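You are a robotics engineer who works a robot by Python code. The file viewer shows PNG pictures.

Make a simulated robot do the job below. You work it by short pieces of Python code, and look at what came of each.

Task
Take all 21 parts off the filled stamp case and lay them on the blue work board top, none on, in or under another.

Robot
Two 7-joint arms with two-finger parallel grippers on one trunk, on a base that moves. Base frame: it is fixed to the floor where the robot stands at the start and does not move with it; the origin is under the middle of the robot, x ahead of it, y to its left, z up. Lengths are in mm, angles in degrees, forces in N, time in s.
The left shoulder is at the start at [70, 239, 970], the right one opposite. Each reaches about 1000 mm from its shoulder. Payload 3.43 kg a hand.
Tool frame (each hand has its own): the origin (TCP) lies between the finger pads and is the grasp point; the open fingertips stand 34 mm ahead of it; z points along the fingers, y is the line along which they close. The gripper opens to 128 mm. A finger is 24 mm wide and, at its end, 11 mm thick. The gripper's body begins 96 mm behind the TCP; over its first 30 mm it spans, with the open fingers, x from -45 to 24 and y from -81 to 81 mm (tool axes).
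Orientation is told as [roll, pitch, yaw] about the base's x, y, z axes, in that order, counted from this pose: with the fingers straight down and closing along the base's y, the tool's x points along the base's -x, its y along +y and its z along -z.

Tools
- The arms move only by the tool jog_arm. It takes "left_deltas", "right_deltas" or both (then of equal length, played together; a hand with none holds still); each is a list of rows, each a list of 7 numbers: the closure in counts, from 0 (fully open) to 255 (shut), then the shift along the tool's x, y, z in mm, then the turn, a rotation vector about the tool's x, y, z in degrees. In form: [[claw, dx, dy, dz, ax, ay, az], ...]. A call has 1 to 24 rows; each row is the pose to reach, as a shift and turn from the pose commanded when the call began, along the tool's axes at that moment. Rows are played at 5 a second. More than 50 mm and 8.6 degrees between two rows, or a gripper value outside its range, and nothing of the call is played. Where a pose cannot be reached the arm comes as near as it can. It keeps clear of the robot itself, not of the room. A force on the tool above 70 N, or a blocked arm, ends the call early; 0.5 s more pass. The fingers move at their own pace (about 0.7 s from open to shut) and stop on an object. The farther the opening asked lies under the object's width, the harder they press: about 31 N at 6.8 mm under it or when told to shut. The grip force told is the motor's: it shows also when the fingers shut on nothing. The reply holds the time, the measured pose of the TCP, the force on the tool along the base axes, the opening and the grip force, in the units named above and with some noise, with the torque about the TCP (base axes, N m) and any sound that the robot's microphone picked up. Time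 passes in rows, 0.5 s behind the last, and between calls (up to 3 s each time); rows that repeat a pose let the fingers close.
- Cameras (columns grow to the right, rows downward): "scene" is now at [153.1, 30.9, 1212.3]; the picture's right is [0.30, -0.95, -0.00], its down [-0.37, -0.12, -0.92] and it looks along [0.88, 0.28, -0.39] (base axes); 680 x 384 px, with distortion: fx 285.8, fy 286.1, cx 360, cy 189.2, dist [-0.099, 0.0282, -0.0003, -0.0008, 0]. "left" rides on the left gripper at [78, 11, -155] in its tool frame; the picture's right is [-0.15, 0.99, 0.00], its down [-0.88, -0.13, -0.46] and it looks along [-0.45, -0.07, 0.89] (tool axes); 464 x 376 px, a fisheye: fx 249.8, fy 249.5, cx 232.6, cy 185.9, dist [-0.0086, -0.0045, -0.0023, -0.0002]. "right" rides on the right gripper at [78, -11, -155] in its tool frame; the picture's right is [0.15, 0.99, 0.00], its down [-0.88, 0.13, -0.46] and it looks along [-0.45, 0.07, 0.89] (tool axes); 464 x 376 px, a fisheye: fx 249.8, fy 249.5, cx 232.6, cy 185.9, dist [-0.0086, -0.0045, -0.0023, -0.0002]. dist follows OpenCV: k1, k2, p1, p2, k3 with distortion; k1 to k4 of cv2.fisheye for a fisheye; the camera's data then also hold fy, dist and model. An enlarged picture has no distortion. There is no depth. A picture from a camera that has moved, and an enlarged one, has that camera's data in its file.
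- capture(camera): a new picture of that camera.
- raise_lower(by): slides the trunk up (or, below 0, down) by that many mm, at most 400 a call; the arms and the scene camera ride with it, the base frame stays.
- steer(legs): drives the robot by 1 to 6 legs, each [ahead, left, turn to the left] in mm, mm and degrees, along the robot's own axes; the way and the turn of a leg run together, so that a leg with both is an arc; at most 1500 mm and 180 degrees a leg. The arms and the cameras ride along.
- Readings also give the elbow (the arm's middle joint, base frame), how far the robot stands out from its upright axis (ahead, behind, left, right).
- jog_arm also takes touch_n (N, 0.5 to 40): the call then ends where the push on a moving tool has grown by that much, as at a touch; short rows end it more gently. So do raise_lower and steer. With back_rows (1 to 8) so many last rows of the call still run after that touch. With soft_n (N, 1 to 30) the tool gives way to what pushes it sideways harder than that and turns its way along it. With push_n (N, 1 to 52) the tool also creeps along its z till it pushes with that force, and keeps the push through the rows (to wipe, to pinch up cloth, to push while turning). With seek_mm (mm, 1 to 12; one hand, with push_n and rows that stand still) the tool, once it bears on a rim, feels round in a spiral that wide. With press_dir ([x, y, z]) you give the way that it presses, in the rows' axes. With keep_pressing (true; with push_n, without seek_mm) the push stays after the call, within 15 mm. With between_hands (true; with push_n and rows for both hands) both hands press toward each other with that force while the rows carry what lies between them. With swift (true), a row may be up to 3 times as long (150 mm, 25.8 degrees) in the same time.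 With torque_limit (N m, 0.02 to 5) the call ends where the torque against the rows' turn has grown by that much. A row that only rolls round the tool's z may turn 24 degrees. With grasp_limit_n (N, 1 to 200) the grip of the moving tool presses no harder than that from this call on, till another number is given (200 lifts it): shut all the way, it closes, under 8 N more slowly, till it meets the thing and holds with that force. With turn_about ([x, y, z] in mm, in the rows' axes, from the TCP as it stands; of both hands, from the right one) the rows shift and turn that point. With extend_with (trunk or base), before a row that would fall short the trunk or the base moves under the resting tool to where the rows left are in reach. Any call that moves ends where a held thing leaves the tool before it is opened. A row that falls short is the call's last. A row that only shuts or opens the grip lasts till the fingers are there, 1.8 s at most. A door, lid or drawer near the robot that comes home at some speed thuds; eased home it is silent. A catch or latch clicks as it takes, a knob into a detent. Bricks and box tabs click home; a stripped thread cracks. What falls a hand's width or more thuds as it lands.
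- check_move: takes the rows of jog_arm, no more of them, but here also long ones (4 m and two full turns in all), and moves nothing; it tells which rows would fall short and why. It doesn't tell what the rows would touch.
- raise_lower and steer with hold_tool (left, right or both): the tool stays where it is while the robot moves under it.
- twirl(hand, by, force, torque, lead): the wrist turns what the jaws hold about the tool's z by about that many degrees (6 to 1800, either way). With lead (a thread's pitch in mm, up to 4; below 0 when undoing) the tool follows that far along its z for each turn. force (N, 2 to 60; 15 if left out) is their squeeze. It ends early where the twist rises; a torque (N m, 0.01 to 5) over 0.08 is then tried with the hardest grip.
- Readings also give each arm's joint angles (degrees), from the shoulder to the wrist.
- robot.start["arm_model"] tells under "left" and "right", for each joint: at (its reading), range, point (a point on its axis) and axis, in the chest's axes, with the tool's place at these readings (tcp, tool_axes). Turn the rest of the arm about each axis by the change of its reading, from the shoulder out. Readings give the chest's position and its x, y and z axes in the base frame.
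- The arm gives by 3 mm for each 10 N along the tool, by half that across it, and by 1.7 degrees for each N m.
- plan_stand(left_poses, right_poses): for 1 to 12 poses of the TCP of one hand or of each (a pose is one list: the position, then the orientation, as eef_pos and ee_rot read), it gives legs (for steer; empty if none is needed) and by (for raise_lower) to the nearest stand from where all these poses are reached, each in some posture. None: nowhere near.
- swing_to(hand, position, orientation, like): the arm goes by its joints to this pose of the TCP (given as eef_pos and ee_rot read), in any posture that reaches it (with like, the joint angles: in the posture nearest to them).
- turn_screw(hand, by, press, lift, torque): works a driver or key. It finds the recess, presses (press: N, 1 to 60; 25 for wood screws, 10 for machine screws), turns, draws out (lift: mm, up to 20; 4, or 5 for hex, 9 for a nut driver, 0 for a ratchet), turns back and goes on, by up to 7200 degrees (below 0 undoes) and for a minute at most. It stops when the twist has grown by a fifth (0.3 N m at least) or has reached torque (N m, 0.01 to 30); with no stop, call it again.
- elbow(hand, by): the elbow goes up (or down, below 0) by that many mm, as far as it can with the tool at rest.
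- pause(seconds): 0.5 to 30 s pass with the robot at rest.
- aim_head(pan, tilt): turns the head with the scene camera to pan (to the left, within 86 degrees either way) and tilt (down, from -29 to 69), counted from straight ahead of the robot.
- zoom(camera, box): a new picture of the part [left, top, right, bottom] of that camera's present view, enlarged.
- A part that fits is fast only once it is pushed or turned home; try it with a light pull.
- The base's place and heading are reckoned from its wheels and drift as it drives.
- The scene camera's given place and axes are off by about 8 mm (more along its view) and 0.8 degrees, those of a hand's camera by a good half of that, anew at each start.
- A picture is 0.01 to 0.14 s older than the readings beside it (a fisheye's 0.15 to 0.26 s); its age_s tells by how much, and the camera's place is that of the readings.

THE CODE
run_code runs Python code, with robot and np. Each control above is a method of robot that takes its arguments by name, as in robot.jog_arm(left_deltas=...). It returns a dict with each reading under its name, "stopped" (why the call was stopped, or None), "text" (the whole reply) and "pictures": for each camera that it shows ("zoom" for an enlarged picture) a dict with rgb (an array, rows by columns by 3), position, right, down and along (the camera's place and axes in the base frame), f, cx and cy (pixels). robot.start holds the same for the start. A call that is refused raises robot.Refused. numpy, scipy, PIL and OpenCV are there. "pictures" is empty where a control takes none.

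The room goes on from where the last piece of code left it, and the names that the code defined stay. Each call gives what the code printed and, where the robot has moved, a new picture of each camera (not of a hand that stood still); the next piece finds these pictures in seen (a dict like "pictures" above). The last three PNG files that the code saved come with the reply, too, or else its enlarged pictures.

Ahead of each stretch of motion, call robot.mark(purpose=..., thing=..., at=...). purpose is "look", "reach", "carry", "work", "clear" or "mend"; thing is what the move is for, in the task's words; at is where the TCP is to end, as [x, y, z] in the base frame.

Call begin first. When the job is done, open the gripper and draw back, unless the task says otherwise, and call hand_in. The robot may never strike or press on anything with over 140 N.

Request:
begin()

```text
The code runs in /workdir/runs/start0.
t: 0.0
left_eef_pos: [689.0, 254.8, 1069.0]
left_ee_rot: [0.0, 0.1, 0.1]
left_contact_force: [0.3, -0.2, -0.5]
left_torque: [0.0, -0.01, -0.01]
left_grip_width: 128.0
left_finger_force: 0.2
left_joint angles: [117.7, 26.7, -87.4, 58.7, 104.3, -115.2, 35.8]
left_elbow: [420.8, 401.7, 1153.7]
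right_eef_pos: [658.1, -324.7, 1123.2]
right_ee_rot: [0.0, 0.2, 0.0]
right_contact_force: [-0.3, 0.9, -0.5]
right_torque: [-0.02, 0.03, -0.03]
right_grip_width: 127.8
right_finger_force: 0.1
right_joint angles: [129.1, 31.0, -102.1, 56.3, -66.4, 115.2, -153.0]
right_elbow: [372.7, -430.8, 1203.8]
trunk travel left (down, up): [-450.0, 490.0]
robot x, y, heading: [-4.1, 1.1, 0.2]
stands out: [747.0, 299.0, 477.0, 510.0]
chest position: [3.8, 0.3, 969.5]
chest axes: [[1.0, 0.0, -0.0046], [0.0, 1.0, 0.0002], [0.0046, -0.0002, 1.0]]
head pan, tilt: [17.7, 22.8]
at 0 s; pictures: scene, right, left
```

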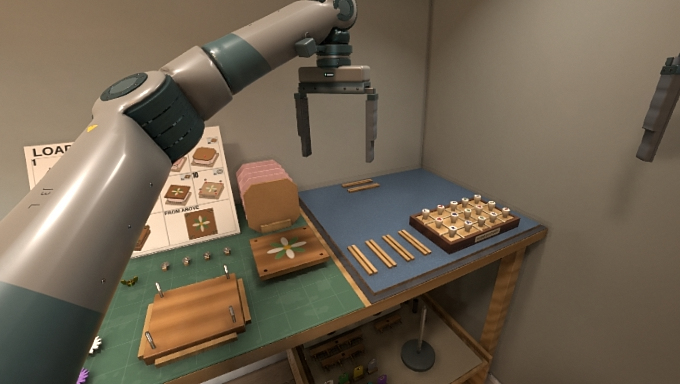

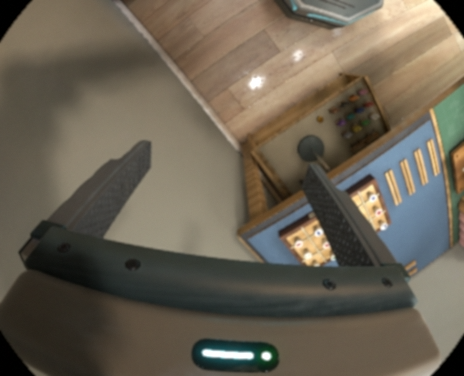

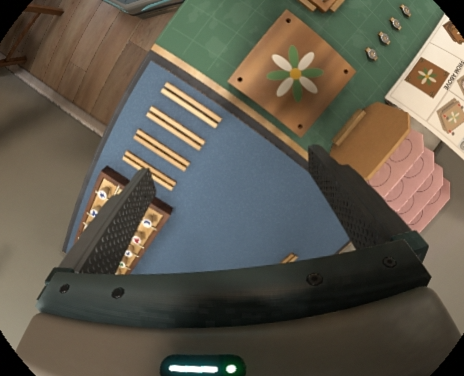

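```python
import json
print(robot.start.keys())
for k,v in robot.start['pictures'].items():
    print(k,{a:(b if a!='rgb' else b.shape) for a,b in v.items()})
print(robot.start['arm_model'])
r=robot.zoom(camera='scene',box=[400,175,530,265])
r=robot.zoom(camera='scene',box=[290,150,560,310])
print(r['text'])
```

```text
dict_keys(['stopped', 'text', 't', 'left_eef_pos', 'left_ee_rot', 'left_contact_force', 'left_torque', 'left_grip_width', 'left_finger_force', 'left_joint angles', 'left_elbow', 'right_eef_pos', 'right_ee_rot', 'right_contact_force', 'right_torque', 'right_grip_width', 'right_finger_force', 'right_joint angles', 'right_elbow', 'trunk travel left (down, up)', 'robot x, y, heading', 'stands out', 'chest position', 'chest axes', 'head pan, tilt', 'pictures', 'arm_model'])
scene {'position': array([ 153.1,   30.9, 1212.3]), 'right': array([ 0.3044, -0.9525, -0.0016]), 'down': array([-0.3729, -0.1176, -0.9204]), 'along': array([ 0.8765,  0.2808, -0.391 ]), 'f': 285.8, 'cx': 360.0, 'cy': 189.2, 'fy': 286.1, 'dist': array([-0.099 ,  0.0282, -0.0003, -0.0008,  0.    ]), 'model': 'radial', 'age_s': 0.041, 'rgb': (384, 680, 3)}
right {'position': array([ 580.3, -335.6, 1279.4]), 'right': array([-1.458e-01,  9.893e-01, -2.000e-04]), 'down': array([0.8813, 0.1299, 0.4544]), 'along': array([ 0.4496,  0.0662, -0.8908]), 'f': 249.8, 'cx': 232.6, 'cy': 185.9, 'fy': 249.5, 'dist': array([-0.0086, -0.0045, -0.0023, -0.0002]), 'model': 'fisheye', 'age_s': 0.195, 'rgb': (376, 464, 3)}
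left {'position': array([ 611.2,  264.7, 1222.6]), 'right': array([0.1459, 0.9893, 0.0022]), 'down': array([ 0.8809, -0.1309,  0.4549]), 'along': array([ 0.4503, -0.0645, -0.8905]), 'f': 249.8, 'cx': 232.6, 'cy': 185.9, 'fy': 249.5, 'dist': array([-0.0086, -0.0045, -0.0023, -0.0002]), 'model': 'fisheye', 'age_s': 0.237, 'rgb': (376, 464, 3)}
{'left': {'at': [117.7, 26.75, -87.39, 58.66, 104.27, -115.24, 35.76], 'range': [[-66.0, 170.0], [-23.0, 147.0], [-147.0, 147.0], [2.0, 144.0], [-164.0, 164.0], [-115.0, 115.0], [-172.0, 172.0]], 'point': [[65.5, 163.5, 0.6], [65.5, 239.6, 0.6], [166.9, 297.5, 54.4], [415.7, 403.4, 188.2], [510.0, 374.2, 242.1], [677.4, 253.4, 341.1], [677.8, 253.4, 286.1]], 'axis': [[0.0, -1.0, 0.0002], [-0.4689, 0.0002, 0.8832], [-0.7887, -0.4502, -0.4186], [0.4865, -0.0409, -0.8727], [-0.7312, 0.5277, -0.4323], [-0.5834, -0.8122, -0.0047], [-0.0081, 0.0001, 1.0]], 'slides': [False, False, False, False, False, False, False], 'tcp': [679.3, 253.4, 105.1], 'tool_axes': [[-1.0, -0.0013, -0.0081], [-0.0013, 1.0, -0.0001], [0.0081, -0.0001, -1.0]]}, 'right': {'at': [129.08, 31.04, -102.13, 56.31, -66.38, 115.19, -152.97], 'range': [[-66.0, 170.0], [-23.0, 147.0], [-147.0, 147.0], [2.0, 144.0], [-164.0, 164.0], [-115.0, 115.0], [-172.0, 172.0]], 'point': [[65.5, -163.1, 0.7], [65.5, -239.2, 0.7], [150.7, -305.5, 70.5], [366.4, -432.8, 238.6], [461.4, -417.6, 297.1], [645.2, -323.6, 395.9], [645.6, -323.6, 341.0]], 'axis': [[0.0, -1.0, 0.0002], [0.634, -0.0002, -0.7733], [0.6626, -0.5155, 0.5433], [-0.5361, 0.1802, 0.8247], [0.8027, 0.4111, 0.432], [-0.4541, 0.8909, -0.004], [0.0082, -0.0003, -1.0]], 'slides': [False, False, False, False, False, False, False], 'tcp': [647.1, -323.6, 160.0], 'tool_axes': [[-1.0, 0.0005, -0.0082], [0.0005, 1.0, -0.0003], [0.0082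, -0.0003, -1.0]]}}
2.27 times; it has an f, cx and cy of its own
at 0 s; pictures: 002_zoom.png, 003_zoom.png
```

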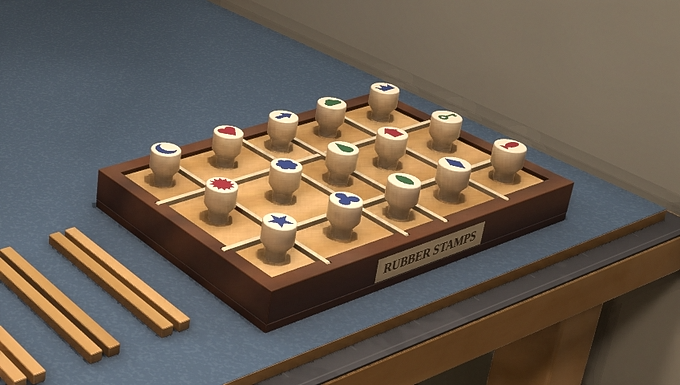

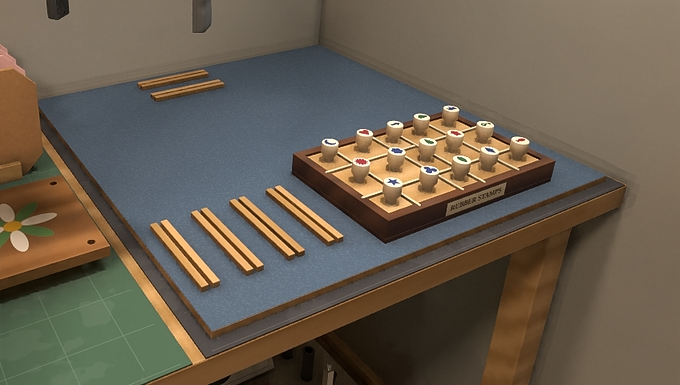

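```python
import cv2
from PIL import Image
from scipy.spatial.transform import Rotation as Rot
def ray(p,u,v):
    f=p['f'];fy=p.get('fy',f)
    K=np.array([[f,0,p['cx']],[0,fy,p['cy']],[0,0,1.]])
    pt=np.array([[[u,v]]],float)
    m=p.get('model')
    if m=='fisheye': x,y=cv2.fisheye.undistortPoints(pt,K,np.array(p['dist'],float))[0,0]
    elif m=='radial' : x,y=cv2.undistortPointsIter(pt,K,np.array(p['dist'],float),None,None,(3,50,1e-9))[0,0]
    else: x,y=(u-p['cx'])/f,(v-p['cy'])/fy
    d=x*np.array(p['right'])+y*np.array(p['down'])+np.array(p['along'])
    return np.array(p['position'],float),d/np.linalg.norm(d)
def proj(p,X):
    X=np.atleast_2d(np.array(X,float))-p['position']
    c=np.stack([X@p['right'],X@p['down'],X@p['along']],1)
    f=p['f'];fy=p.get('fy',f)
    K=np.array([[f,0,p['cx']],[0,fy,p['cy']],[0,0,1.]])
    m=p.get('model')
    if m=='fisheye': o=cv2.fisheye.projectPoints(c[:,None,:],np.zeros(3),np.zeros(3),K,np.array(p['dist'],float))[0][:,0]
    elif m=='radial': o=cv2.projectPoints(c,np.zeros(3),np.zeros(3),K,np.array(p['dist'],float))[0][:,0]
    else: o=np.stack([f*c[:,0]/c[:,2]+p['cx'],fy*c[:,1]/c[:,2]+p['cy']],1)
    return o
def onz(p,u,v,z):
    o,d=ray(p,u,v); return o+d*(z-o[2])/d[2]
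def tri(obs):
    A=np.zeros((3,3));b=np.zeros(3);rs=[]
    for p,u,v in obs:
        o,d=ray(p,u,v);M=np.eye(3)-np.outer(d,d);A+=M;b+=M@o;rs.append((o,M))
    X=np.linalg.solve(A,b)
    return X,[round(float(np.linalg.norm(M@(X-o))),1) for o,M in rs]
def Z(cam,box):
    return robot.zoom(camera=cam,box=box)['pictures']['zoom']
np.set_printoptions(precision=1,suppress=True,linewidth=150)
zs=Z('scene',[400,175,530,265])
zl=Z('left',[50,60,250,280])
zr=Z('right',[260,130,440,290])
print({a:(b if a!='rgb' else b.shape) for a,b in zs.items()})
print({a:(b if a!='rgb' else b.shape) for a,b in zl.items()})
print({a:(b if a!='rgb' else b.shape) for a,b in zr.items()})
```

```text
{'position': array([ 153.1,   30.9, 1212.3]), 'right': array([ 0.3, -1. , -0. ]), 'down': array([-0.4, -0.1, -0.9]), 'along': array([ 0.9,  0.3, -0.4]), 'f': 1175.0, 'cx': -107.2, 'cy': 60.1, 'age_s': 0.041, 'rgb': (385, 680, 3)}
{'position': array([ 611.2,  264.7, 1222.6]), 'right': array([0.1, 1. , 0. ]), 'down': array([ 0.9, -0.1,  0.5]), 'along': array([ 0.5, -0.1, -0.9]), 'f': 381.8, 'cx': 414.5, 'cy': 272.3, 'age_s': 0.237, 'rgb': (464, 464, 3)}
{'position': array([ 580.3, -335.6, 1279.4]), 'right': array([-0.1,  1. , -0. ]), 'down': array([0.9, 0.1, 0.5]), 'along': array([ 0.4,  0.1, -0.9]), 'f': 415.4, 'cx': -46.0, 'cy': 167.7, 'age_s': 0.195, 'rgb': (464, 464, 3)}
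at 0 s; pictures: 004_zoom.png, 005_zoom.png, 006_zoom.png
```

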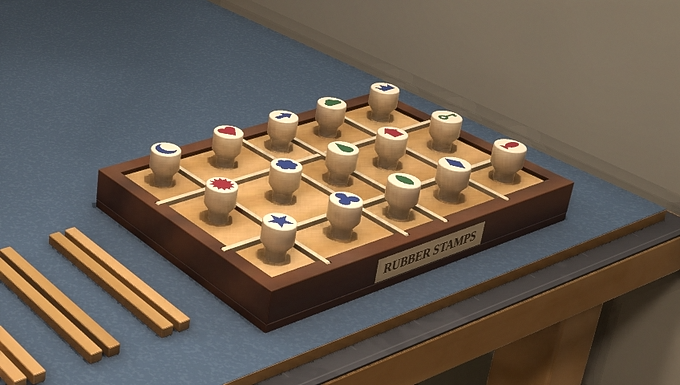

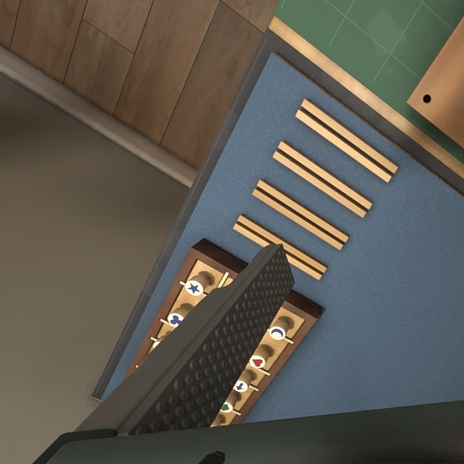

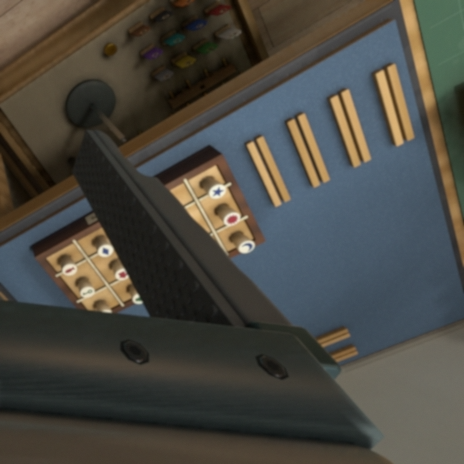

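```python
print('star',tri([(zs,279,220),(zl,194,288),(zr,218,191)]))
print('moon',tri([(zs,165,149),(zl,278,331),(zr,247,246)]))
print('heart',tri([(zs,227,131),(zl,258,362)]))
print('sun',tri([(zs,221,184),(zr,232,218)]))
print('fish',tri([(zs,510,145),(zr,68,269)]))
print('diam',tri([(zs,454,163),(zr,106,251)]))
zb=Z('scene',[290,150,560,310])
print('board corner near-left',tri([(zb,212,333),(zl,272,52),(zr,394,19)]))
print('board corner near-right',tri([(zb,609,178),(zl,104,399)]))
z1=Z('scene',[320,160,400,205])
z2=Z('scene',[335,222,445,284])
```

```text
star (array([775.8,   0.2, 864.4]), [1.8, 1.4, 1.0])
moon (array([845.3,  71.2, 863.7]), [2.0, 1.8, 0.3])
heart (array([886. ,  33.9, 863. ]), [1.2, 1.2])
sun (array([807.3,  32.6, 865.8]), [0.0, 0.0])
fish (array([ 910. , -140.4,  868.2]), [0.5, 0.5])
diam (array([ 873.9, -103. ,  868.7]), [0.7, 0.7])
board corner near-left (array([570.5, 136.8, 810.1]), [2.4, 0.5, 2.3])
board corner near-right (array([ 967.1, -256.4,  803.7]), [3.5, 3.5])
at 0 s; pictures: 007_zoom.png, 008_zoom.png, 009_zoom.png
```

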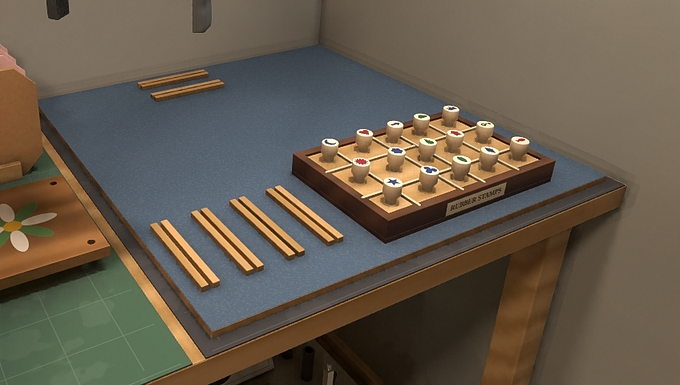

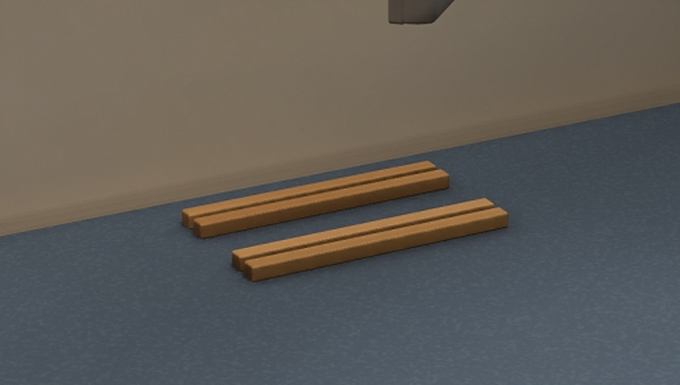

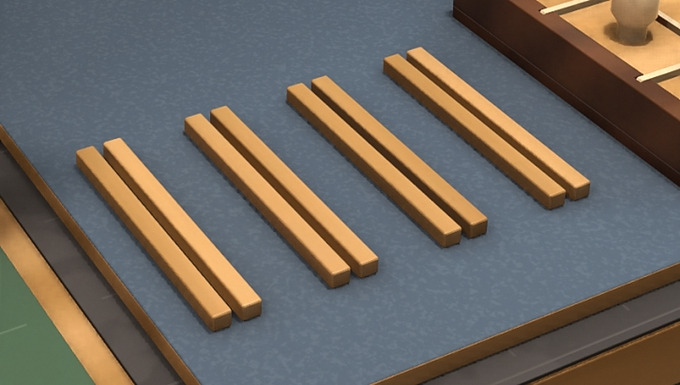

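```python
s2=np.sqrt(.5)
def uv(X): X=np.array(X,float); return np.array([(X[0]-X[1])*s2,(X[0]+X[1])*s2,X[2]])
for n,q in dict(nl=(212,333),nr=(609,178),fr=(319,45),fl=(38,98),tabnr=(627,186),case_nl=(386,241),case_nr=(551,178),case_fl=(293,173),rail1=(208,290),rail1b=(151,230),rail4=(340,241),railfar=(155,101),railfar2=(224,88)).items():
    print(n,uv(onz(zb,*q,808)))
P=robot.start['pictures']
# skirting / floor line in right cam
for q in [(130,13),(180,78),(237,147)]: print('wall floor',uv(onz(P['right'],*q,0)))
for q in [(10,70),(100,122)]: print('wall floor L',uv(onz(P['left'],*q,0)))
for q in [(283,5),(300,20),(335,27),(382,5)]: print('base',onz(P['right'],*q,150))
for q in [(243,150),(345,75),(365,78)]: print('shelf',uv(onz(P['right'],*q,0)),uv(onz(P['right'],*q,200)))
print('blotter top',uv(tri([(P['scene'],247,162),(P['left'],443,170)])[0]))
za=Z('scene',[0,100,340,384])
zc=Z('right',[200,0,420,200])
zd=Z('scene',[280,230,560,384])
```

```text
nl [307.1 498.9 808. ]
nr [864.3 500.5 808. ]
fr [ 869.4 1062.8  808. ]
fl [ 316.4 1061.1  808. ]
tabnr [864.7 479.4 808. ]
case_nl [532.2 529.1 808. ]
case_nr [801.8 533.  808. ]
case_fl [530.8 687.3 808. ]
rail1 [331. 548. 808.]
rail1b [324.3 658.9 808. ]
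rail4 [489.9 551.  808. ]
railfar [474.1 965.9 808. ]
railfar2 [595.9 961.7 808. ]
wall floor [ 864.2 -421.3    0. ]
wall floor [885.1  47.6   0. ]
wall floor [878.1 522.6   0. ]
wall floor L [ 924.7 -657.4    0. ]
wall floor L [860.7 180.6   0. ]
base [ 242.1 -163.6  150. ]
base [295.9 -78.  150. ]
base [280.   90.2 150. ]
base [ 60.6 325.9 150. ]
shelf [862.1 555.6   0. ] [828.6 495.8 200. ]
shelf [164.8 521.9   0. ] [240.2 467.3 200. ]
shelf [ 62.1 596.5   0. ] [153.6 530.3 200. ]
blotter top [148.1 912.5 984.7]
at 0 s; pictures: 010_zoom.png, 011_zoom.png, 012_zoom.png
```

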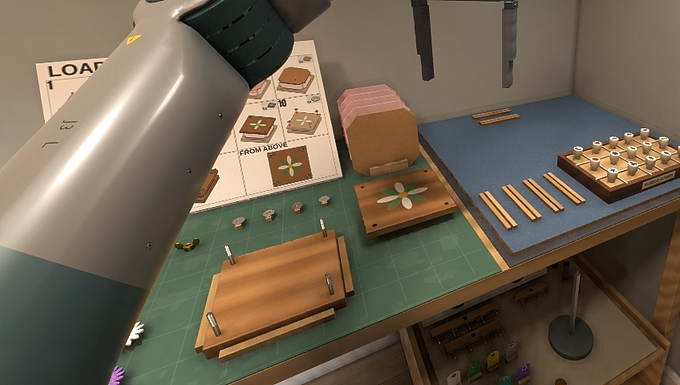

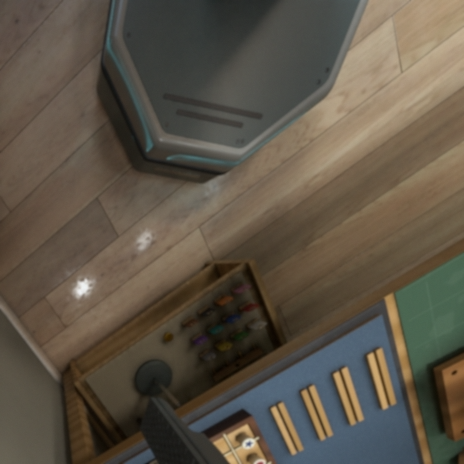

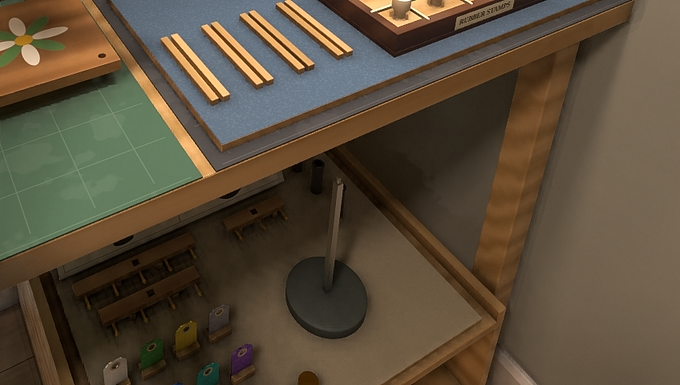

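```python
from scipy.optimize import least_squares
AM=robot.start['arm_model']['right']
def fk(q,AM=AM):
    R=np.eye(3);t=np.zeros(3);pts=[]
    for i in range(7):
        p=np.array(AM['point'][i]);a=np.array(AM['axis'][i]);a=a/np.linalg.norm(a)
        pts.append(R@p+t)
        Ri=Rot.from_rotvec(a*np.radians(q[i]-AM['at'][i])).as_matrix()
        t=R@(p-Ri@p)+t;R=R@Ri
    return R@np.array(AM['tcp'])+t,R@np.array(AM['tool_axes']).T,np.array(pts)
R0=np.diag([-1.,1,-1])
def Rof(rpy): return Rot.from_euler('xyz',rpy,degrees=True).as_matrix()@R0
def xy(u,v,z): return np.array([(u+v)*s2,(v-u)*s2,z])
rng=np.array(AM['range'])
def ik(p,R,q0,w=0.02):
    def f(q):
        a,b,_=fk(q); return np.r_[a-p,Rot.from_matrix(b@R.T).as_rotvec()*300,w*(q-q0)]
    s=least_squares(f,np.clip(q0,rng[:,0]+.1,rng[:,1]-.1),bounds=(rng[:,0],rng[:,1]))
    return s.x,np.linalg.norm(s.fun[:6])
for (cu,cv,dz) in [(200,110,0),(200,110,150),(200,110,250)]:
    print('stand',cu,cv,dz)
    C=xy(cu,cv,970+dz);Rc=Rot.from_euler('z',45,degrees=True).as_matrix()
    for yaw in (45,-45):
        q=np.array(AM['at'])
        for t in [(550,650,950),(550,545,880),(745,545,880),(745,545,950),(745,650,880),(720,800,875),(550,880,875),(370,800,850)]:
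            q,e=ik(Rc.T@(xy(*t)-C),Rc.T@Rof([0,0,yaw]),q)
            print(yaw,t,q.round(),round(e,1),uv(Rc@fk(q)[2][3]+C).round())
zf=Z('scene',[620,40,680,170])
zf=Z('scene',[285,60,390,170])
```

```text
stand 200 110 0
45 (550, 650, 950) [ 124.   55. -105.  103.  -68.   99. -133.] 0.0 [ 772.  404. 1119.]
45 (550, 545, 880) [ 124.   67. -106.  126.  -70.   95. -121.] 0.0 [ 820.  345. 1076.]
45 (745, 545, 880) [ 126.   83. -106.  109.  -79.  107. -153.] 0.0 [ 861.  245. 1011.]
45 (745, 545, 950) [ 131.   80. -103.  104.  -75.  115. -153.] 0.0 [ 855.  262. 1037.]
45 (745, 650, 880) [ 119.   70. -107.   92.  -80.  101. -159.] 0.0 [ 832.  330. 1048.]
45 (720, 800, 875) [ 110.   49. -106.   59.  -78.   96. -171.] 0.0 [ 741.  465. 1068.]
45 (550, 880, 875) [ 106.   29. -104.   48.  -76.   95. -162.] 0.0 [ 621.  551. 1072.]
45 (370, 800, 850) [ 108.   27. -103.   78.  -73.   89. -131.] 0.0 [ 604.  556. 1085.]
-45 (550, 650, 950) [ 134.   53. -118.  103.  -64.   93.  -46.] 0.0 [ 763.  389. 1155.]
-45 (550, 545, 880) [ 135.   65. -120.  126.  -68.   89.  -34.] 0.0 [ 814.  334. 1109.]
-45 (745, 545, 880) [ 139.   83. -121.  109.  -78.  105.  -63.] 0.0 [ 861.  241. 1022.]
-45 (745, 545, 950) [ 143.   79. -118.  104.  -74.  112.  -64.] 0.0 [ 854.  254. 1052.]
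-45 (745, 650, 880) [ 129.   69. -121.   92.  -77.   96.  -70.] 0.0 [ 829.  325. 1072.]
-45 (720, 800, 875) [ 115.   48. -117.   59.  -72.   92.  -82.] 0.0 [ 736.  463. 1090.]
-45 (550, 880, 875) [ 110.   28. -114.   48.  -67.   91.  -74.] 0.0 [ 615.  549. 1091.]
-45 (370, 800, 850) [ 113.   25. -114.   78.  -66.   82.  -43.] 0.0 [ 594.  548. 1118.]
stand 200 110 150
45 (550, 650, 950) [ 112.   59. -109.  111.  -79.   86. -130.] 0.0 [ 789.  411. 1205.]
45 (550, 545, 880) [ 108.   68. -113.  131.  -89.   81. -119.] 0.0 [ 826.  356. 1167.]
45 (745, 545, 880) [ 110.   87. -112.  114.  -90.   88. -154.] 0.0 [ 865.  229. 1128.]
45 (745, 545, 950) [ 116.   86. -107.  113.  -85.   98. -153.] 0.0 [ 865.  232. 1138.]
45 (745, 650, 880) [ 105.   73. -110.   96.  -86.   84. -158.] 0.0 [ 840.  327. 1150.]
45 (720, 800, 875) [  98.   51. -107.   64.  -81.   82. -169.] 0.0 [ 754.  466. 1151.]
45 (550, 880, 875) [  95.   32. -106.   54.  -79.   83. -159.] 0.0 [ 638.  556. 1148.]
45 (370, 800, 850) [  96.   27. -106.   80.  -82.   78. -129.] 0.0 [ 608.  569. 1154.]
-45 (550, 650, 950) [ 116.   58. -115.  111.  -78.   83.  -40.] 0.0 [ 785.  410. 1221.]
-45 (550, 545, 880) [ 113.   67. -119.  131.  -88.   79.  -29.] 0.0 [ 824.  357. 1181.]
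-45 (745, 545, 880) [ 115.   87. -118.  114.  -90.   88.  -64.] 0.0 [ 865.  229. 1130.]
-45 (745, 545, 950) [ 121.   86. -113.  113.  -85.   97.  -64.] 0.0 [ 865.  232. 1141.]
-45 (745, 650, 880) [ 109.   73. -116.   96.  -85.   82.  -68.] 0.0 [ 839.  328. 1159.]
-45 (720, 800, 875) [ 100.   51. -112.   64.  -78.   80.  -79.] 0.0 [ 752.  467. 1160.]
-45 (550, 880, 875) [  97.   31. -110.   54.  -76.   81.  -70.] 0.0 [ 636.  556. 1157.]
-45 (370, 800, 850) [  98.   27. -111.   80.  -79.   75.  -39.] 0.0 [ 604.  570. 1168.]
stand 200 110 250
45 (550, 650, 950) [ 102.   58. -112.  112.  -88.   77. -128.] 0.0 [ 788.  422. 1262.]
45 (550, 545, 880) [  95.   66. -117.  129. -102.   72. -117.] 0.0 [ 820.  374. 1226.]
45 (745, 545, 880) [  98.   85. -116.  111.  -96.   73. -153.] 0.0 [ 863.  244. 1216.]
45 (745, 545, 950) [ 104.   87. -110.  113.  -92.   84. -153.] 0.0 [ 865.  231. 1223.]
45 (745, 650, 880) [  94.   71. -112.   94.  -90.   72. -158.] 0.0 [ 836.  341. 1221.]
45 (720, 800, 875) [  88.   50. -107.   61.  -82.   73. -170.] 0.0 [ 746.  476. 1203.]
45 (550, 880, 875) [  87.   30. -106.   50.  -80.   75. -161.] 0.0 [ 627.  561. 1193.]
45 (370, 800, 850) [  88.   26. -108.   77.  -87.   71. -129.] 0.0 [ 597.  574. 1196.]
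-45 (550, 650, 950) [ 103.   58. -113.  112.  -88.   76.  -38.] 0.0 [ 788.  423. 1264.]
-45 (550, 545, 880) [  96.   66. -117.  129. -102.   72.  -26.] 0.0 [ 820.  375. 1228.]
-45 (745, 545, 880) [  98.   85. -116.  111.  -96.   73.  -63.] 0.0 [ 863.  245. 1217.]
-45 (745, 545, 950) [ 105.   87. -111.  113.  -92.   84.  -63.] 0.0 [ 865.  231. 1223.]
-45 (745, 650, 880) [  94.   71. -113.   94.  -90.   72.  -68.] 0.0 [ 835.  342. 1222.]
-45 (720, 800, 875) [  89.   50. -108.   61.  -81.   73.  -80.] 0.0 [ 746.  476. 1204.]
-45 (550, 880, 875) [  87.   30. -107.   50.  -80.   75.  -71.] 0.0 [ 627.  561. 1194.]
-45 (370, 800, 850) [  88.   26. -109.   77.  -87.   70.  -39.] 0.0 [ 596.  575. 1198.]
at 0 s; pictures: 013_zoom.png, 014_zoom.png
```

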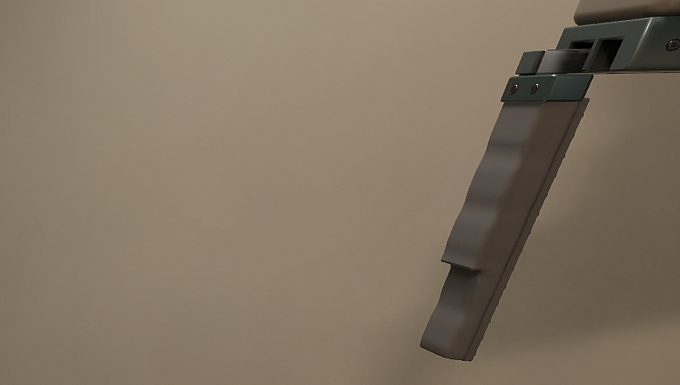

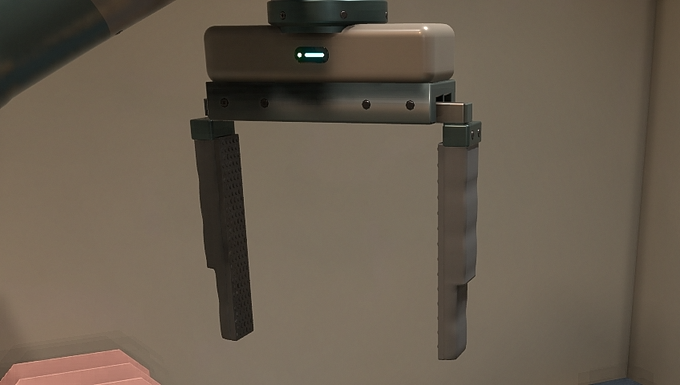

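```python
for (cu,cv,dz,hd) in [(140,130,150,55)]:
    print('stand',cu,cv,dz,xy(cu,cv,0))
    C=xy(cu,cv,970+dz);Rc=Rot.from_euler('z',hd,degrees=True).as_matrix()
    for yaw in (45,-45):
        q=np.array(AM['at'])
        for t in [(550,650,950),(550,545,880),(745,545,880),(745,545,950),(745,650,880),(780,735,875),(780,850,875),(550,880,875),(370,800,850)]:
            q,e=ik(Rc.T@(xy(*t)-C),Rc.T@Rof([0,0,yaw]),q)
            print(yaw,t,q.round(),round(e,1),uv(Rc@fk(q)[2][3]+C).round())
print(uv(onz(P['scene'],80,383,805)),uv(onz(P['scene'],160,383,805)))
o,d=ray(P['scene'],2,60); o=uv(o);d=uv(d);print(o+d*(1080-o[1])/d[1])
# base front from two cameras
zq=Z('left',[80,0,220,100])
def leg(dx,dy,th):
    t=np.radians(th);V=np.array([[np.sin(t)/t,-(1-np.cos(t))/t],[(1-np.cos(t))/t,np.sin(t)/t]])
    return np.linalg.solve(V,[dx,dy])
print(leg(191+4,-7-1,54.8))
for z in (100,200,300): print(z,[onz(zc,*q,z) for q in [(150,165),(220,175),(330,92),(102,65)]])
```

```text
stand 140 130 150 [190.9  -7.1   0. ]
45 (550, 650, 950) [ 119.   82. -112.  118.  -83.   95. -135.] 0.0 [ 764.  390. 1153.]
45 (550, 545, 880) [ 116.   96. -115.  135.  -91.   92. -130.] 0.0 [ 788.  305. 1103.]
45 (745, 545, 880) [ 114.  109. -107.  111.  -95.   99. -167.] 0.0 [ 790.  213. 1066.]
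45 (745, 545, 950) [ 117.  107.  -98.  111.  -91.  110. -166.] 0.0 [ 791.  229. 1074.]
45 (745, 650, 880) [ 110.   94. -109.   96.  -91.   91. -167.] 0.0 [ 787.  314. 1111.]
45 (780, 735, 875) [  99.   83. -102.   79.  -90.   87. -172.] 17.8 [ 765.  391. 1127.]
45 (780, 850, 875) [  95.   69. -101.   62.  -90.   83. -172.] 50.9 [ 716.  483. 1132.]
45 (550, 880, 875) [  94.   56. -100.   69.  -85.   85. -157.] 0.0 [ 649.  558. 1137.]
45 (370, 800, 850) [  93.   51. -100.   96.  -89.   82. -126.] 0.0 [ 622.  579. 1132.]
-45 (550, 650, 950) [ 120.   82. -113.  118.  -83.   95.  -45.] 0.0 [ 764.  390. 1154.]
-45 (550, 545, 880) [ 117.   96. -116.  135.  -91.   92.  -40.] 0.0 [ 788.  305. 1102.]
-45 (745, 545, 880) [ 115.  109. -107.  112.  -95.   99.  -77.] 0.0 [ 790.  214. 1064.]
-45 (745, 545, 950) [118. 107. -99. 111. -91. 110. -76.] 0.0 [ 791.  230. 1072.]
-45 (745, 650, 880) [ 110.   94. -110.   96.  -91.   91.  -77.] 0.0 [ 787.  314. 1111.]
-45 (780, 735, 875) [ 106.   82. -111.   75.  -86.   86.  -88.] 0.0 [ 762.  398. 1135.]
-45 (780, 850, 875) [  96.   61. -108.   40.  -79.   85. -102.] 0.0 [ 679.  528. 1137.]
-45 (550, 880, 875) [  99.   55. -108.   69.  -81.   82.  -68.] 0.0 [ 646.  559. 1153.]
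-45 (370, 800, 850) [  98.   50. -109.   96.  -86.   78.  -36.] 0.0 [ 618.  581. 1155.]
[-165.8  529.8  805. ] [-59.8 478.8 805. ]
[-326.1 1080.  1249.4]
[ 176.1 -100.6]
100 [array([270.1, -83.3, 100. ]), array([262.3, 132.2, 100. ]), array([ 45.2, 360.5, 100. ]), array([  85.3, -270.9,  100. ])]
200 [array([ 296.4, -104.7,  200. ]), array([289.3,  92.5, 200. ]), array([ 90.6, 301.4, 200. ]), array([ 127.2, -276.4,  200. ])]
300 [array([ 322.7, -126.1,  300. ]), array([316.3,  52.8, 300. ]), array([135.9, 242.4, 300. ]), array([ 169.2, -281.9,  300. ])]
at 0 s; pictures: 015_zoom.png
```

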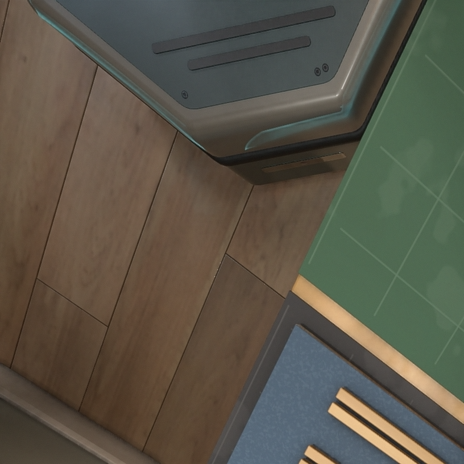

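```python
robot.mark(purpose='look',thing='free room left of the table before driving up',at=robot.start['right_eef_pos'])
r=robot.aim_head(pan=70,tilt=23)
print(r['text'])
```

```text
t: 1.6
left_eef_pos: [689.1, 255.3, 1069.1]
left_ee_rot: [0.0, 0.1, 0.1]
left_contact_force: [-0.1, 0.0, -0.1]
left_torque: [0.0, 0.0, 0.0]
left_grip_width: 128.0
left_finger_force: 0.0
left_joint angles: [117.7, 26.7, -87.4, 58.5, 104.3, -115.3, 35.6]
left_elbow: [420.8, 401.7, 1153.7]
right_eef_pos: [658.3, -324.7, 1123.3]
right_ee_rot: [0.0, 0.2, 0.0]
right_contact_force: [-0.3, 0.1, 0.1]
right_torque: [0.01, 0.03, -0.01]
right_grip_width: 127.8
right_finger_force: 0.1
right_joint angles: [129.1, 31.0, -102.1, 56.2, -66.4, 115.3, -153.0]
right_elbow: [372.7, -430.8, 1203.8]
trunk travel left (down, up): [-450.0, 490.0]
robot x, y, heading: [-4.1, 1.1, 0.2]
stands out: [748.0, 299.0, 476.0, 510.0]
chest position: [3.8, 0.3, 969.5]
chest axes: [[1.0, 0.0, -0.0046], [0.0, 1.0, 0.0002], [0.0046, -0.0002, 1.0]]
head pan, tilt: [70.0, 23.0]
at 2 s; pictures: scene
```

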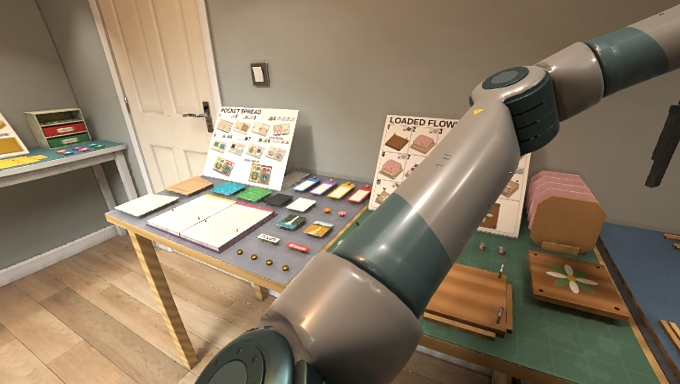

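```python
robot.mark(purpose='reach',thing='stamp case',at=[834,345,1273])
r=robot.raise_lower(by=150); print(r['stopped'])
r=robot.steer(legs=[[176,-100,54.8]]); print(r['stopped'])
r=robot.aim_head(pan=-56,tilt=40)
print(r['text'])
```

```text
None
None
t: 9.5
left_eef_pos: [371.6, 712.5, 1218.6]
left_ee_rot: [-0.1, 0.2, 56.5]
left_contact_force: [-0.8, -0.4, 0.1]
left_torque: [0.02, 0.01, 0.01]
left_grip_width: 128.0
left_finger_force: 0.0
left_joint angles: [117.7, 26.8, -87.3, 58.8, 104.3, -115.3, 35.8]
left_elbow: [97.7, 570.6, 1306.5]
right_eef_pos: [834.9, 366.9, 1272.5]
right_ee_rot: [-0.1, 0.0, 56.2]
right_contact_force: [0.0, 0.3, 0.6]
right_torque: [0.0, 0.03, -0.03]
right_grip_width: 127.8
right_finger_force: 0.1
right_joint angles: [129.0, 31.1, -102.0, 56.4, -66.4, 115.3, -152.8]
right_elbow: [769.7, 68.5, 1355.1]
trunk travel left (down, up): [-600.0, 340.0]
robot x, y, heading: [200.1, -3.2, 56.1]
stands out: [748.0, 299.0, 477.0, 511.0]
chest position: [203.9, 2.2, 1120.6]
chest axes: [[0.5527, 0.8334, -0.0046], [-0.8334, 0.5527, 0.0002], [0.0027, 0.0037, 1.0]]
head pan, tilt: [-56.1, 40.0]
at 10 s; pictures: scene, right, left
```

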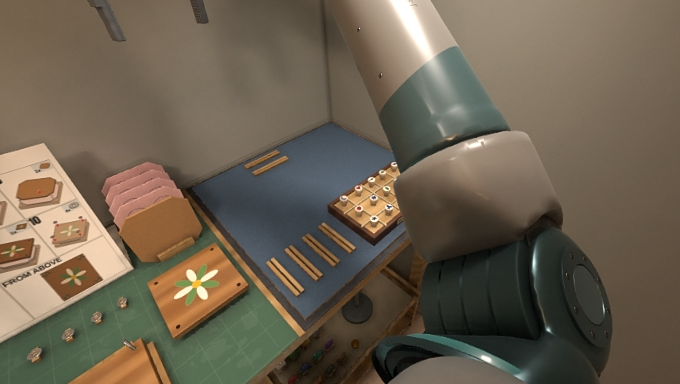

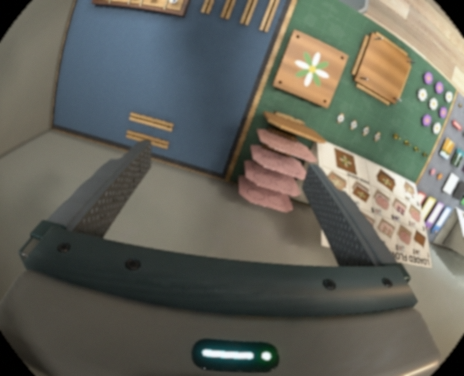

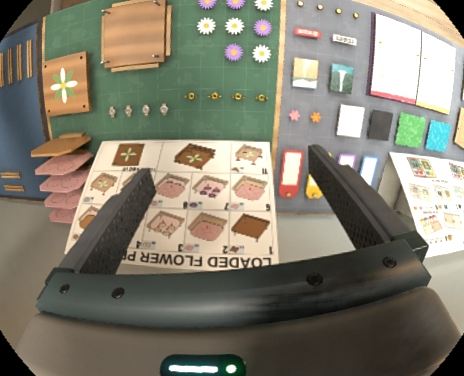

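```python
S1=dict(seen); last=r
zs1=Z('scene',[320,160,420,250])
zb1=Z('scene',[180,110,420,335])
zr1=Z('right',[40,0,300,190])
print(zs1['position'],zr1['position'])
```

```text
[ 325.6   44.6 1333. ] [ 802.2  295.8 1427.2]
at 10 s; pictures: 022_zoom.png, 023_zoom.png, 024_zoom.png
```

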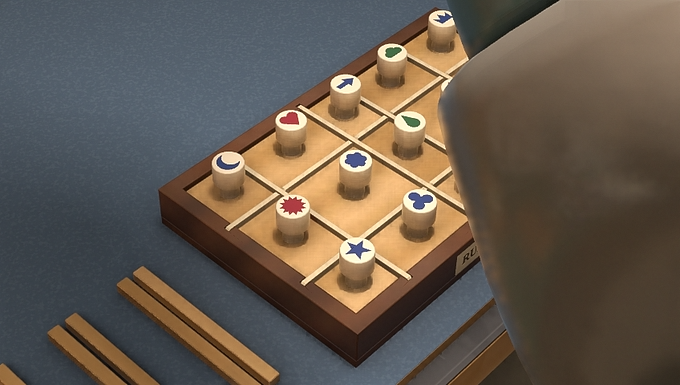

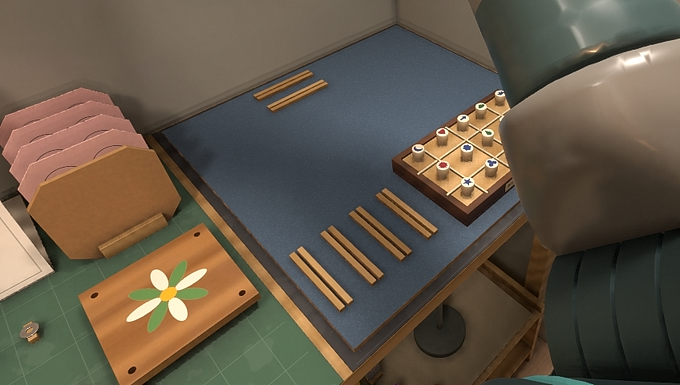

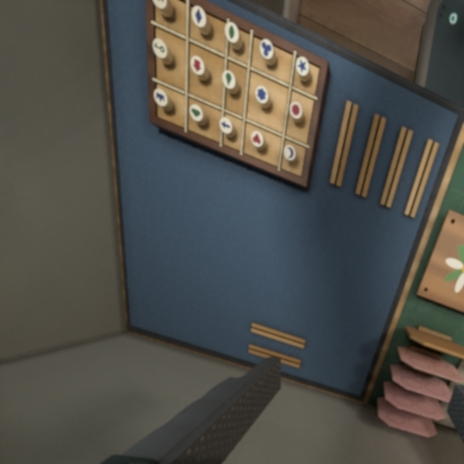

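```python
sc=dict(moon=(228,161),heart=(291,119),arrow=(346,83),cloud=(392,51),crown=(442,17),sun=(293,206),flower=(355,160),drop=(410,121),star=(357,249),club=(420,200))
rc=dict(moon=(290,153),heart=(257,140),arrow=(226,126),cloud=(196,113),crown=(161,98),sun=(297,111),flower=(262,94),drop=(229,79),star=(303,66),club=(267,50))
for n in sc:
    X,e=tri([(zs1,*sc[n]),(zr1,*rc[n])]);print(n,uv(X),e)
print('fr',uv(tri([(zb1,396,25),(zr1,130,326)])[0]),'fl',uv(tri([(zb1,160,132),(zr1,363,396)])[0]))
for n,q in dict(nl=(355,349),fr=(396,25),fl=(160,132)).items(): print(n,uv(onz(zb1,*q,808)))
print(uv(last['right_eef_pos']),uv(last['right_elbow']))
```

```text
moon [537.6 659.4 864.8] [0.4, 0.4]
heart [590.2 661.5 864.1] [0.7, 0.7]
arrow [637.8 661.6 865. ] [1.2, 1.2]
cloud [681.5 662.5 866.4] [1.3, 1.3]
crown [731.3 663.5 867.5] [1.9, 1.9]
sun [538.8 607.7 863.2] [0.9, 0.9]
flower [590.4 608.4 865. ] [0.4, 0.4]
drop [638.6 609.2 865.2] [0.9, 0.9]
star [540.2 559.7 863.8] [0.4, 0.4]
club [592.5 561.4 863.2] [1.2, 1.2]
fr [ 823.8 1055.3  821.2] fl [ 282.4 1043.   816.1]
nl [299.5 505.1 808. ]
fr [ 840.2 1075.7  808. ]
fl [ 283.5 1055.4  808. ]
[ 330.9  849.8 1272.5] [ 495.8  592.7 1355.1]
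at 10 s; pictures: none, as the robot has not moved
```

```python
def bear(p,u,v):
    o,d=ray(p,u,v);return uv(o)[:2],uv(d)[:2]
def isect(bs):
    A=np.zeros((2,2));b=np.zeros(2)
    for o,d in bs:
        d=d/np.linalg.norm(d);M=np.eye(2)-np.outer(d,d);A+=M;b+=M@o
    return np.linalg.solve(A,b)
print('corner',isect([bear(zb1,395,5),bear(zr1,30,356)]))
from scipy.spatial.transform import Slerp
from scipy.interpolate import PchipInterpolator
CMD=dict(p=np.array(last['right_eef_pos'],float),R=Rof(last['right_ee_rot']),g=0)
def cnt(w): return float(np.clip(255*(1-w/128),0,255))
def rows_of(poses):
    rows=[]
    for p,R,g in poses:
        rows.append([int(round(g))]+[float(a) for a in CMD['R'].T@(p-CMD['p'])]+[float(a) for a in np.degrees(Rot.from_matrix(CMD['R'].T@R).as_rotvec())])
    return rows
def go(poses,**kw):
    global last
    r=robot.jog_arm(right_deltas=rows_of(poses),**kw);last=r
    if r['stopped']:
        CMD.update(p=np.array(r['right_eef_pos'],float),R=Rof(r['right_ee_rot']),g=poses[-1][2])
    else: CMD.update(p=poses[-1][0].copy(),R=poses[-1][1].copy(),g=poses[-1][2])
    return r
def rep(r=None):
    r=r or last
    print('t',r['t'],'stop',r['stopped'],'uvz',uv(r['right_eef_pos']),'err',np.array(r['right_eef_pos'])-CMD['p'],'rot',r['right_ee_rot'],'F',r['right_contact_force'],'w',r['right_grip_width'],'gf',r['right_finger_force'],'elb',uv(r['right_elbow']).round())
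def line(p1,R1,g1,n,ease=True):
    sl=Slerp([0,1],Rot.from_matrix([CMD['R'],R1]));out=[]
    for i in range(1,n+1):
        s=i/n
        if ease: s=0.5*s+0.5*(3*s*s-2*s**3)
        out.append((CMD['p']+(p1-CMD['p'])*s,sl(s).as_matrix(),CMD['g']+(g1-CMD['g'])*s))
    return out
poses=line(xy(640,690,1040),Rof([0,0,-43.8]),0,16)
c=robot.check_move(right_deltas=rows_of(poses));print(c)
```

```text
corner [ 846.9 1082.8]
{'stopped': None, 'text': 'every row is in reach', 'every row is in reach': '', 'pictures': {}}
at 10 s; pictures: scene
```

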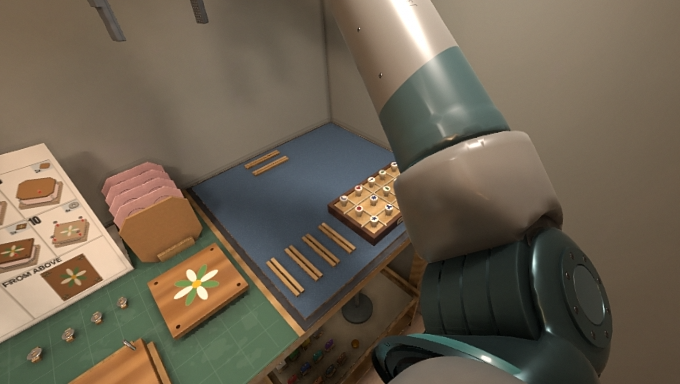

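```python
YAW=-43.3
RS=Rof([0,0,YAW])
p1=xy(670,668,1030)
robot.mark(purpose='reach',thing='stamp with the crown',at=list(map(float,xy(731,663,880))))
r=go(line(p1,RS,0,16));rep();print(r['right_joint angles'],r['stands out'],r['chest position'])
```

```text
t 14.2 stop None uvz [ 671.   666.8 1030.6] err [-0.1 -1.6  0.6] rot [0.0, 0.1, -42.9] F [0.9, 0.4, 0.6] w 127.8 gf 0.1 elb [ 779.  373. 1136.]
[146.6, 89.9, -122.7, 103.7, -84.0, 112.8, -65.7] [747.0, 299.0, 475.0, 733.0] [204.1, 0.2, 1121.1]
at 14 s; pictures: scene, right
```

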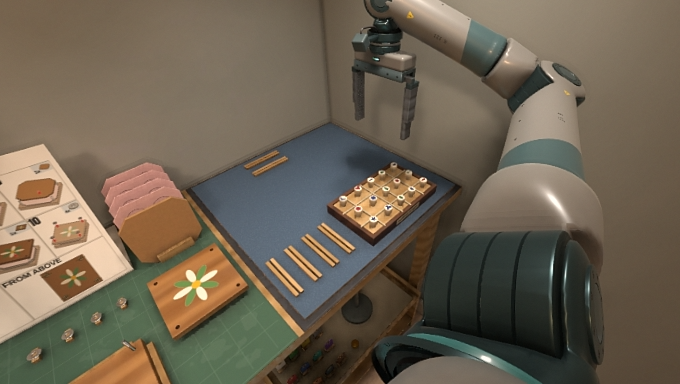

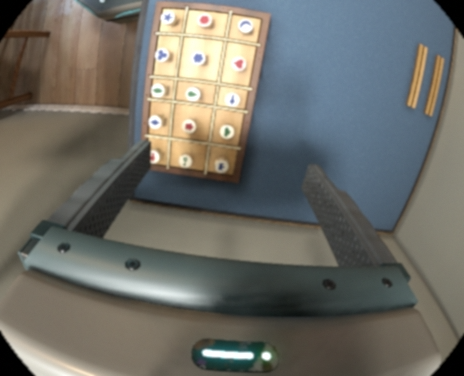

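```python
S2=dict(seen)
zs2=Z('scene',[320,155,445,250])
zr2=Z('right',[125,0,290,190])
Image.fromarray(zr2['rgb']).resize((1160,1160),Image.LANCZOS).save('a.png')
Image.fromarray(zs2['rgb']).resize((1360,770),Image.LANCZOS).save('b.png')
print(uv(zr2['position']),zr2['f'],zs2['f'])
```

```text
[ 593.4  653.2 1186.3] 445.0 1144.2
at 14 s; pictures: a.png, b.png
```

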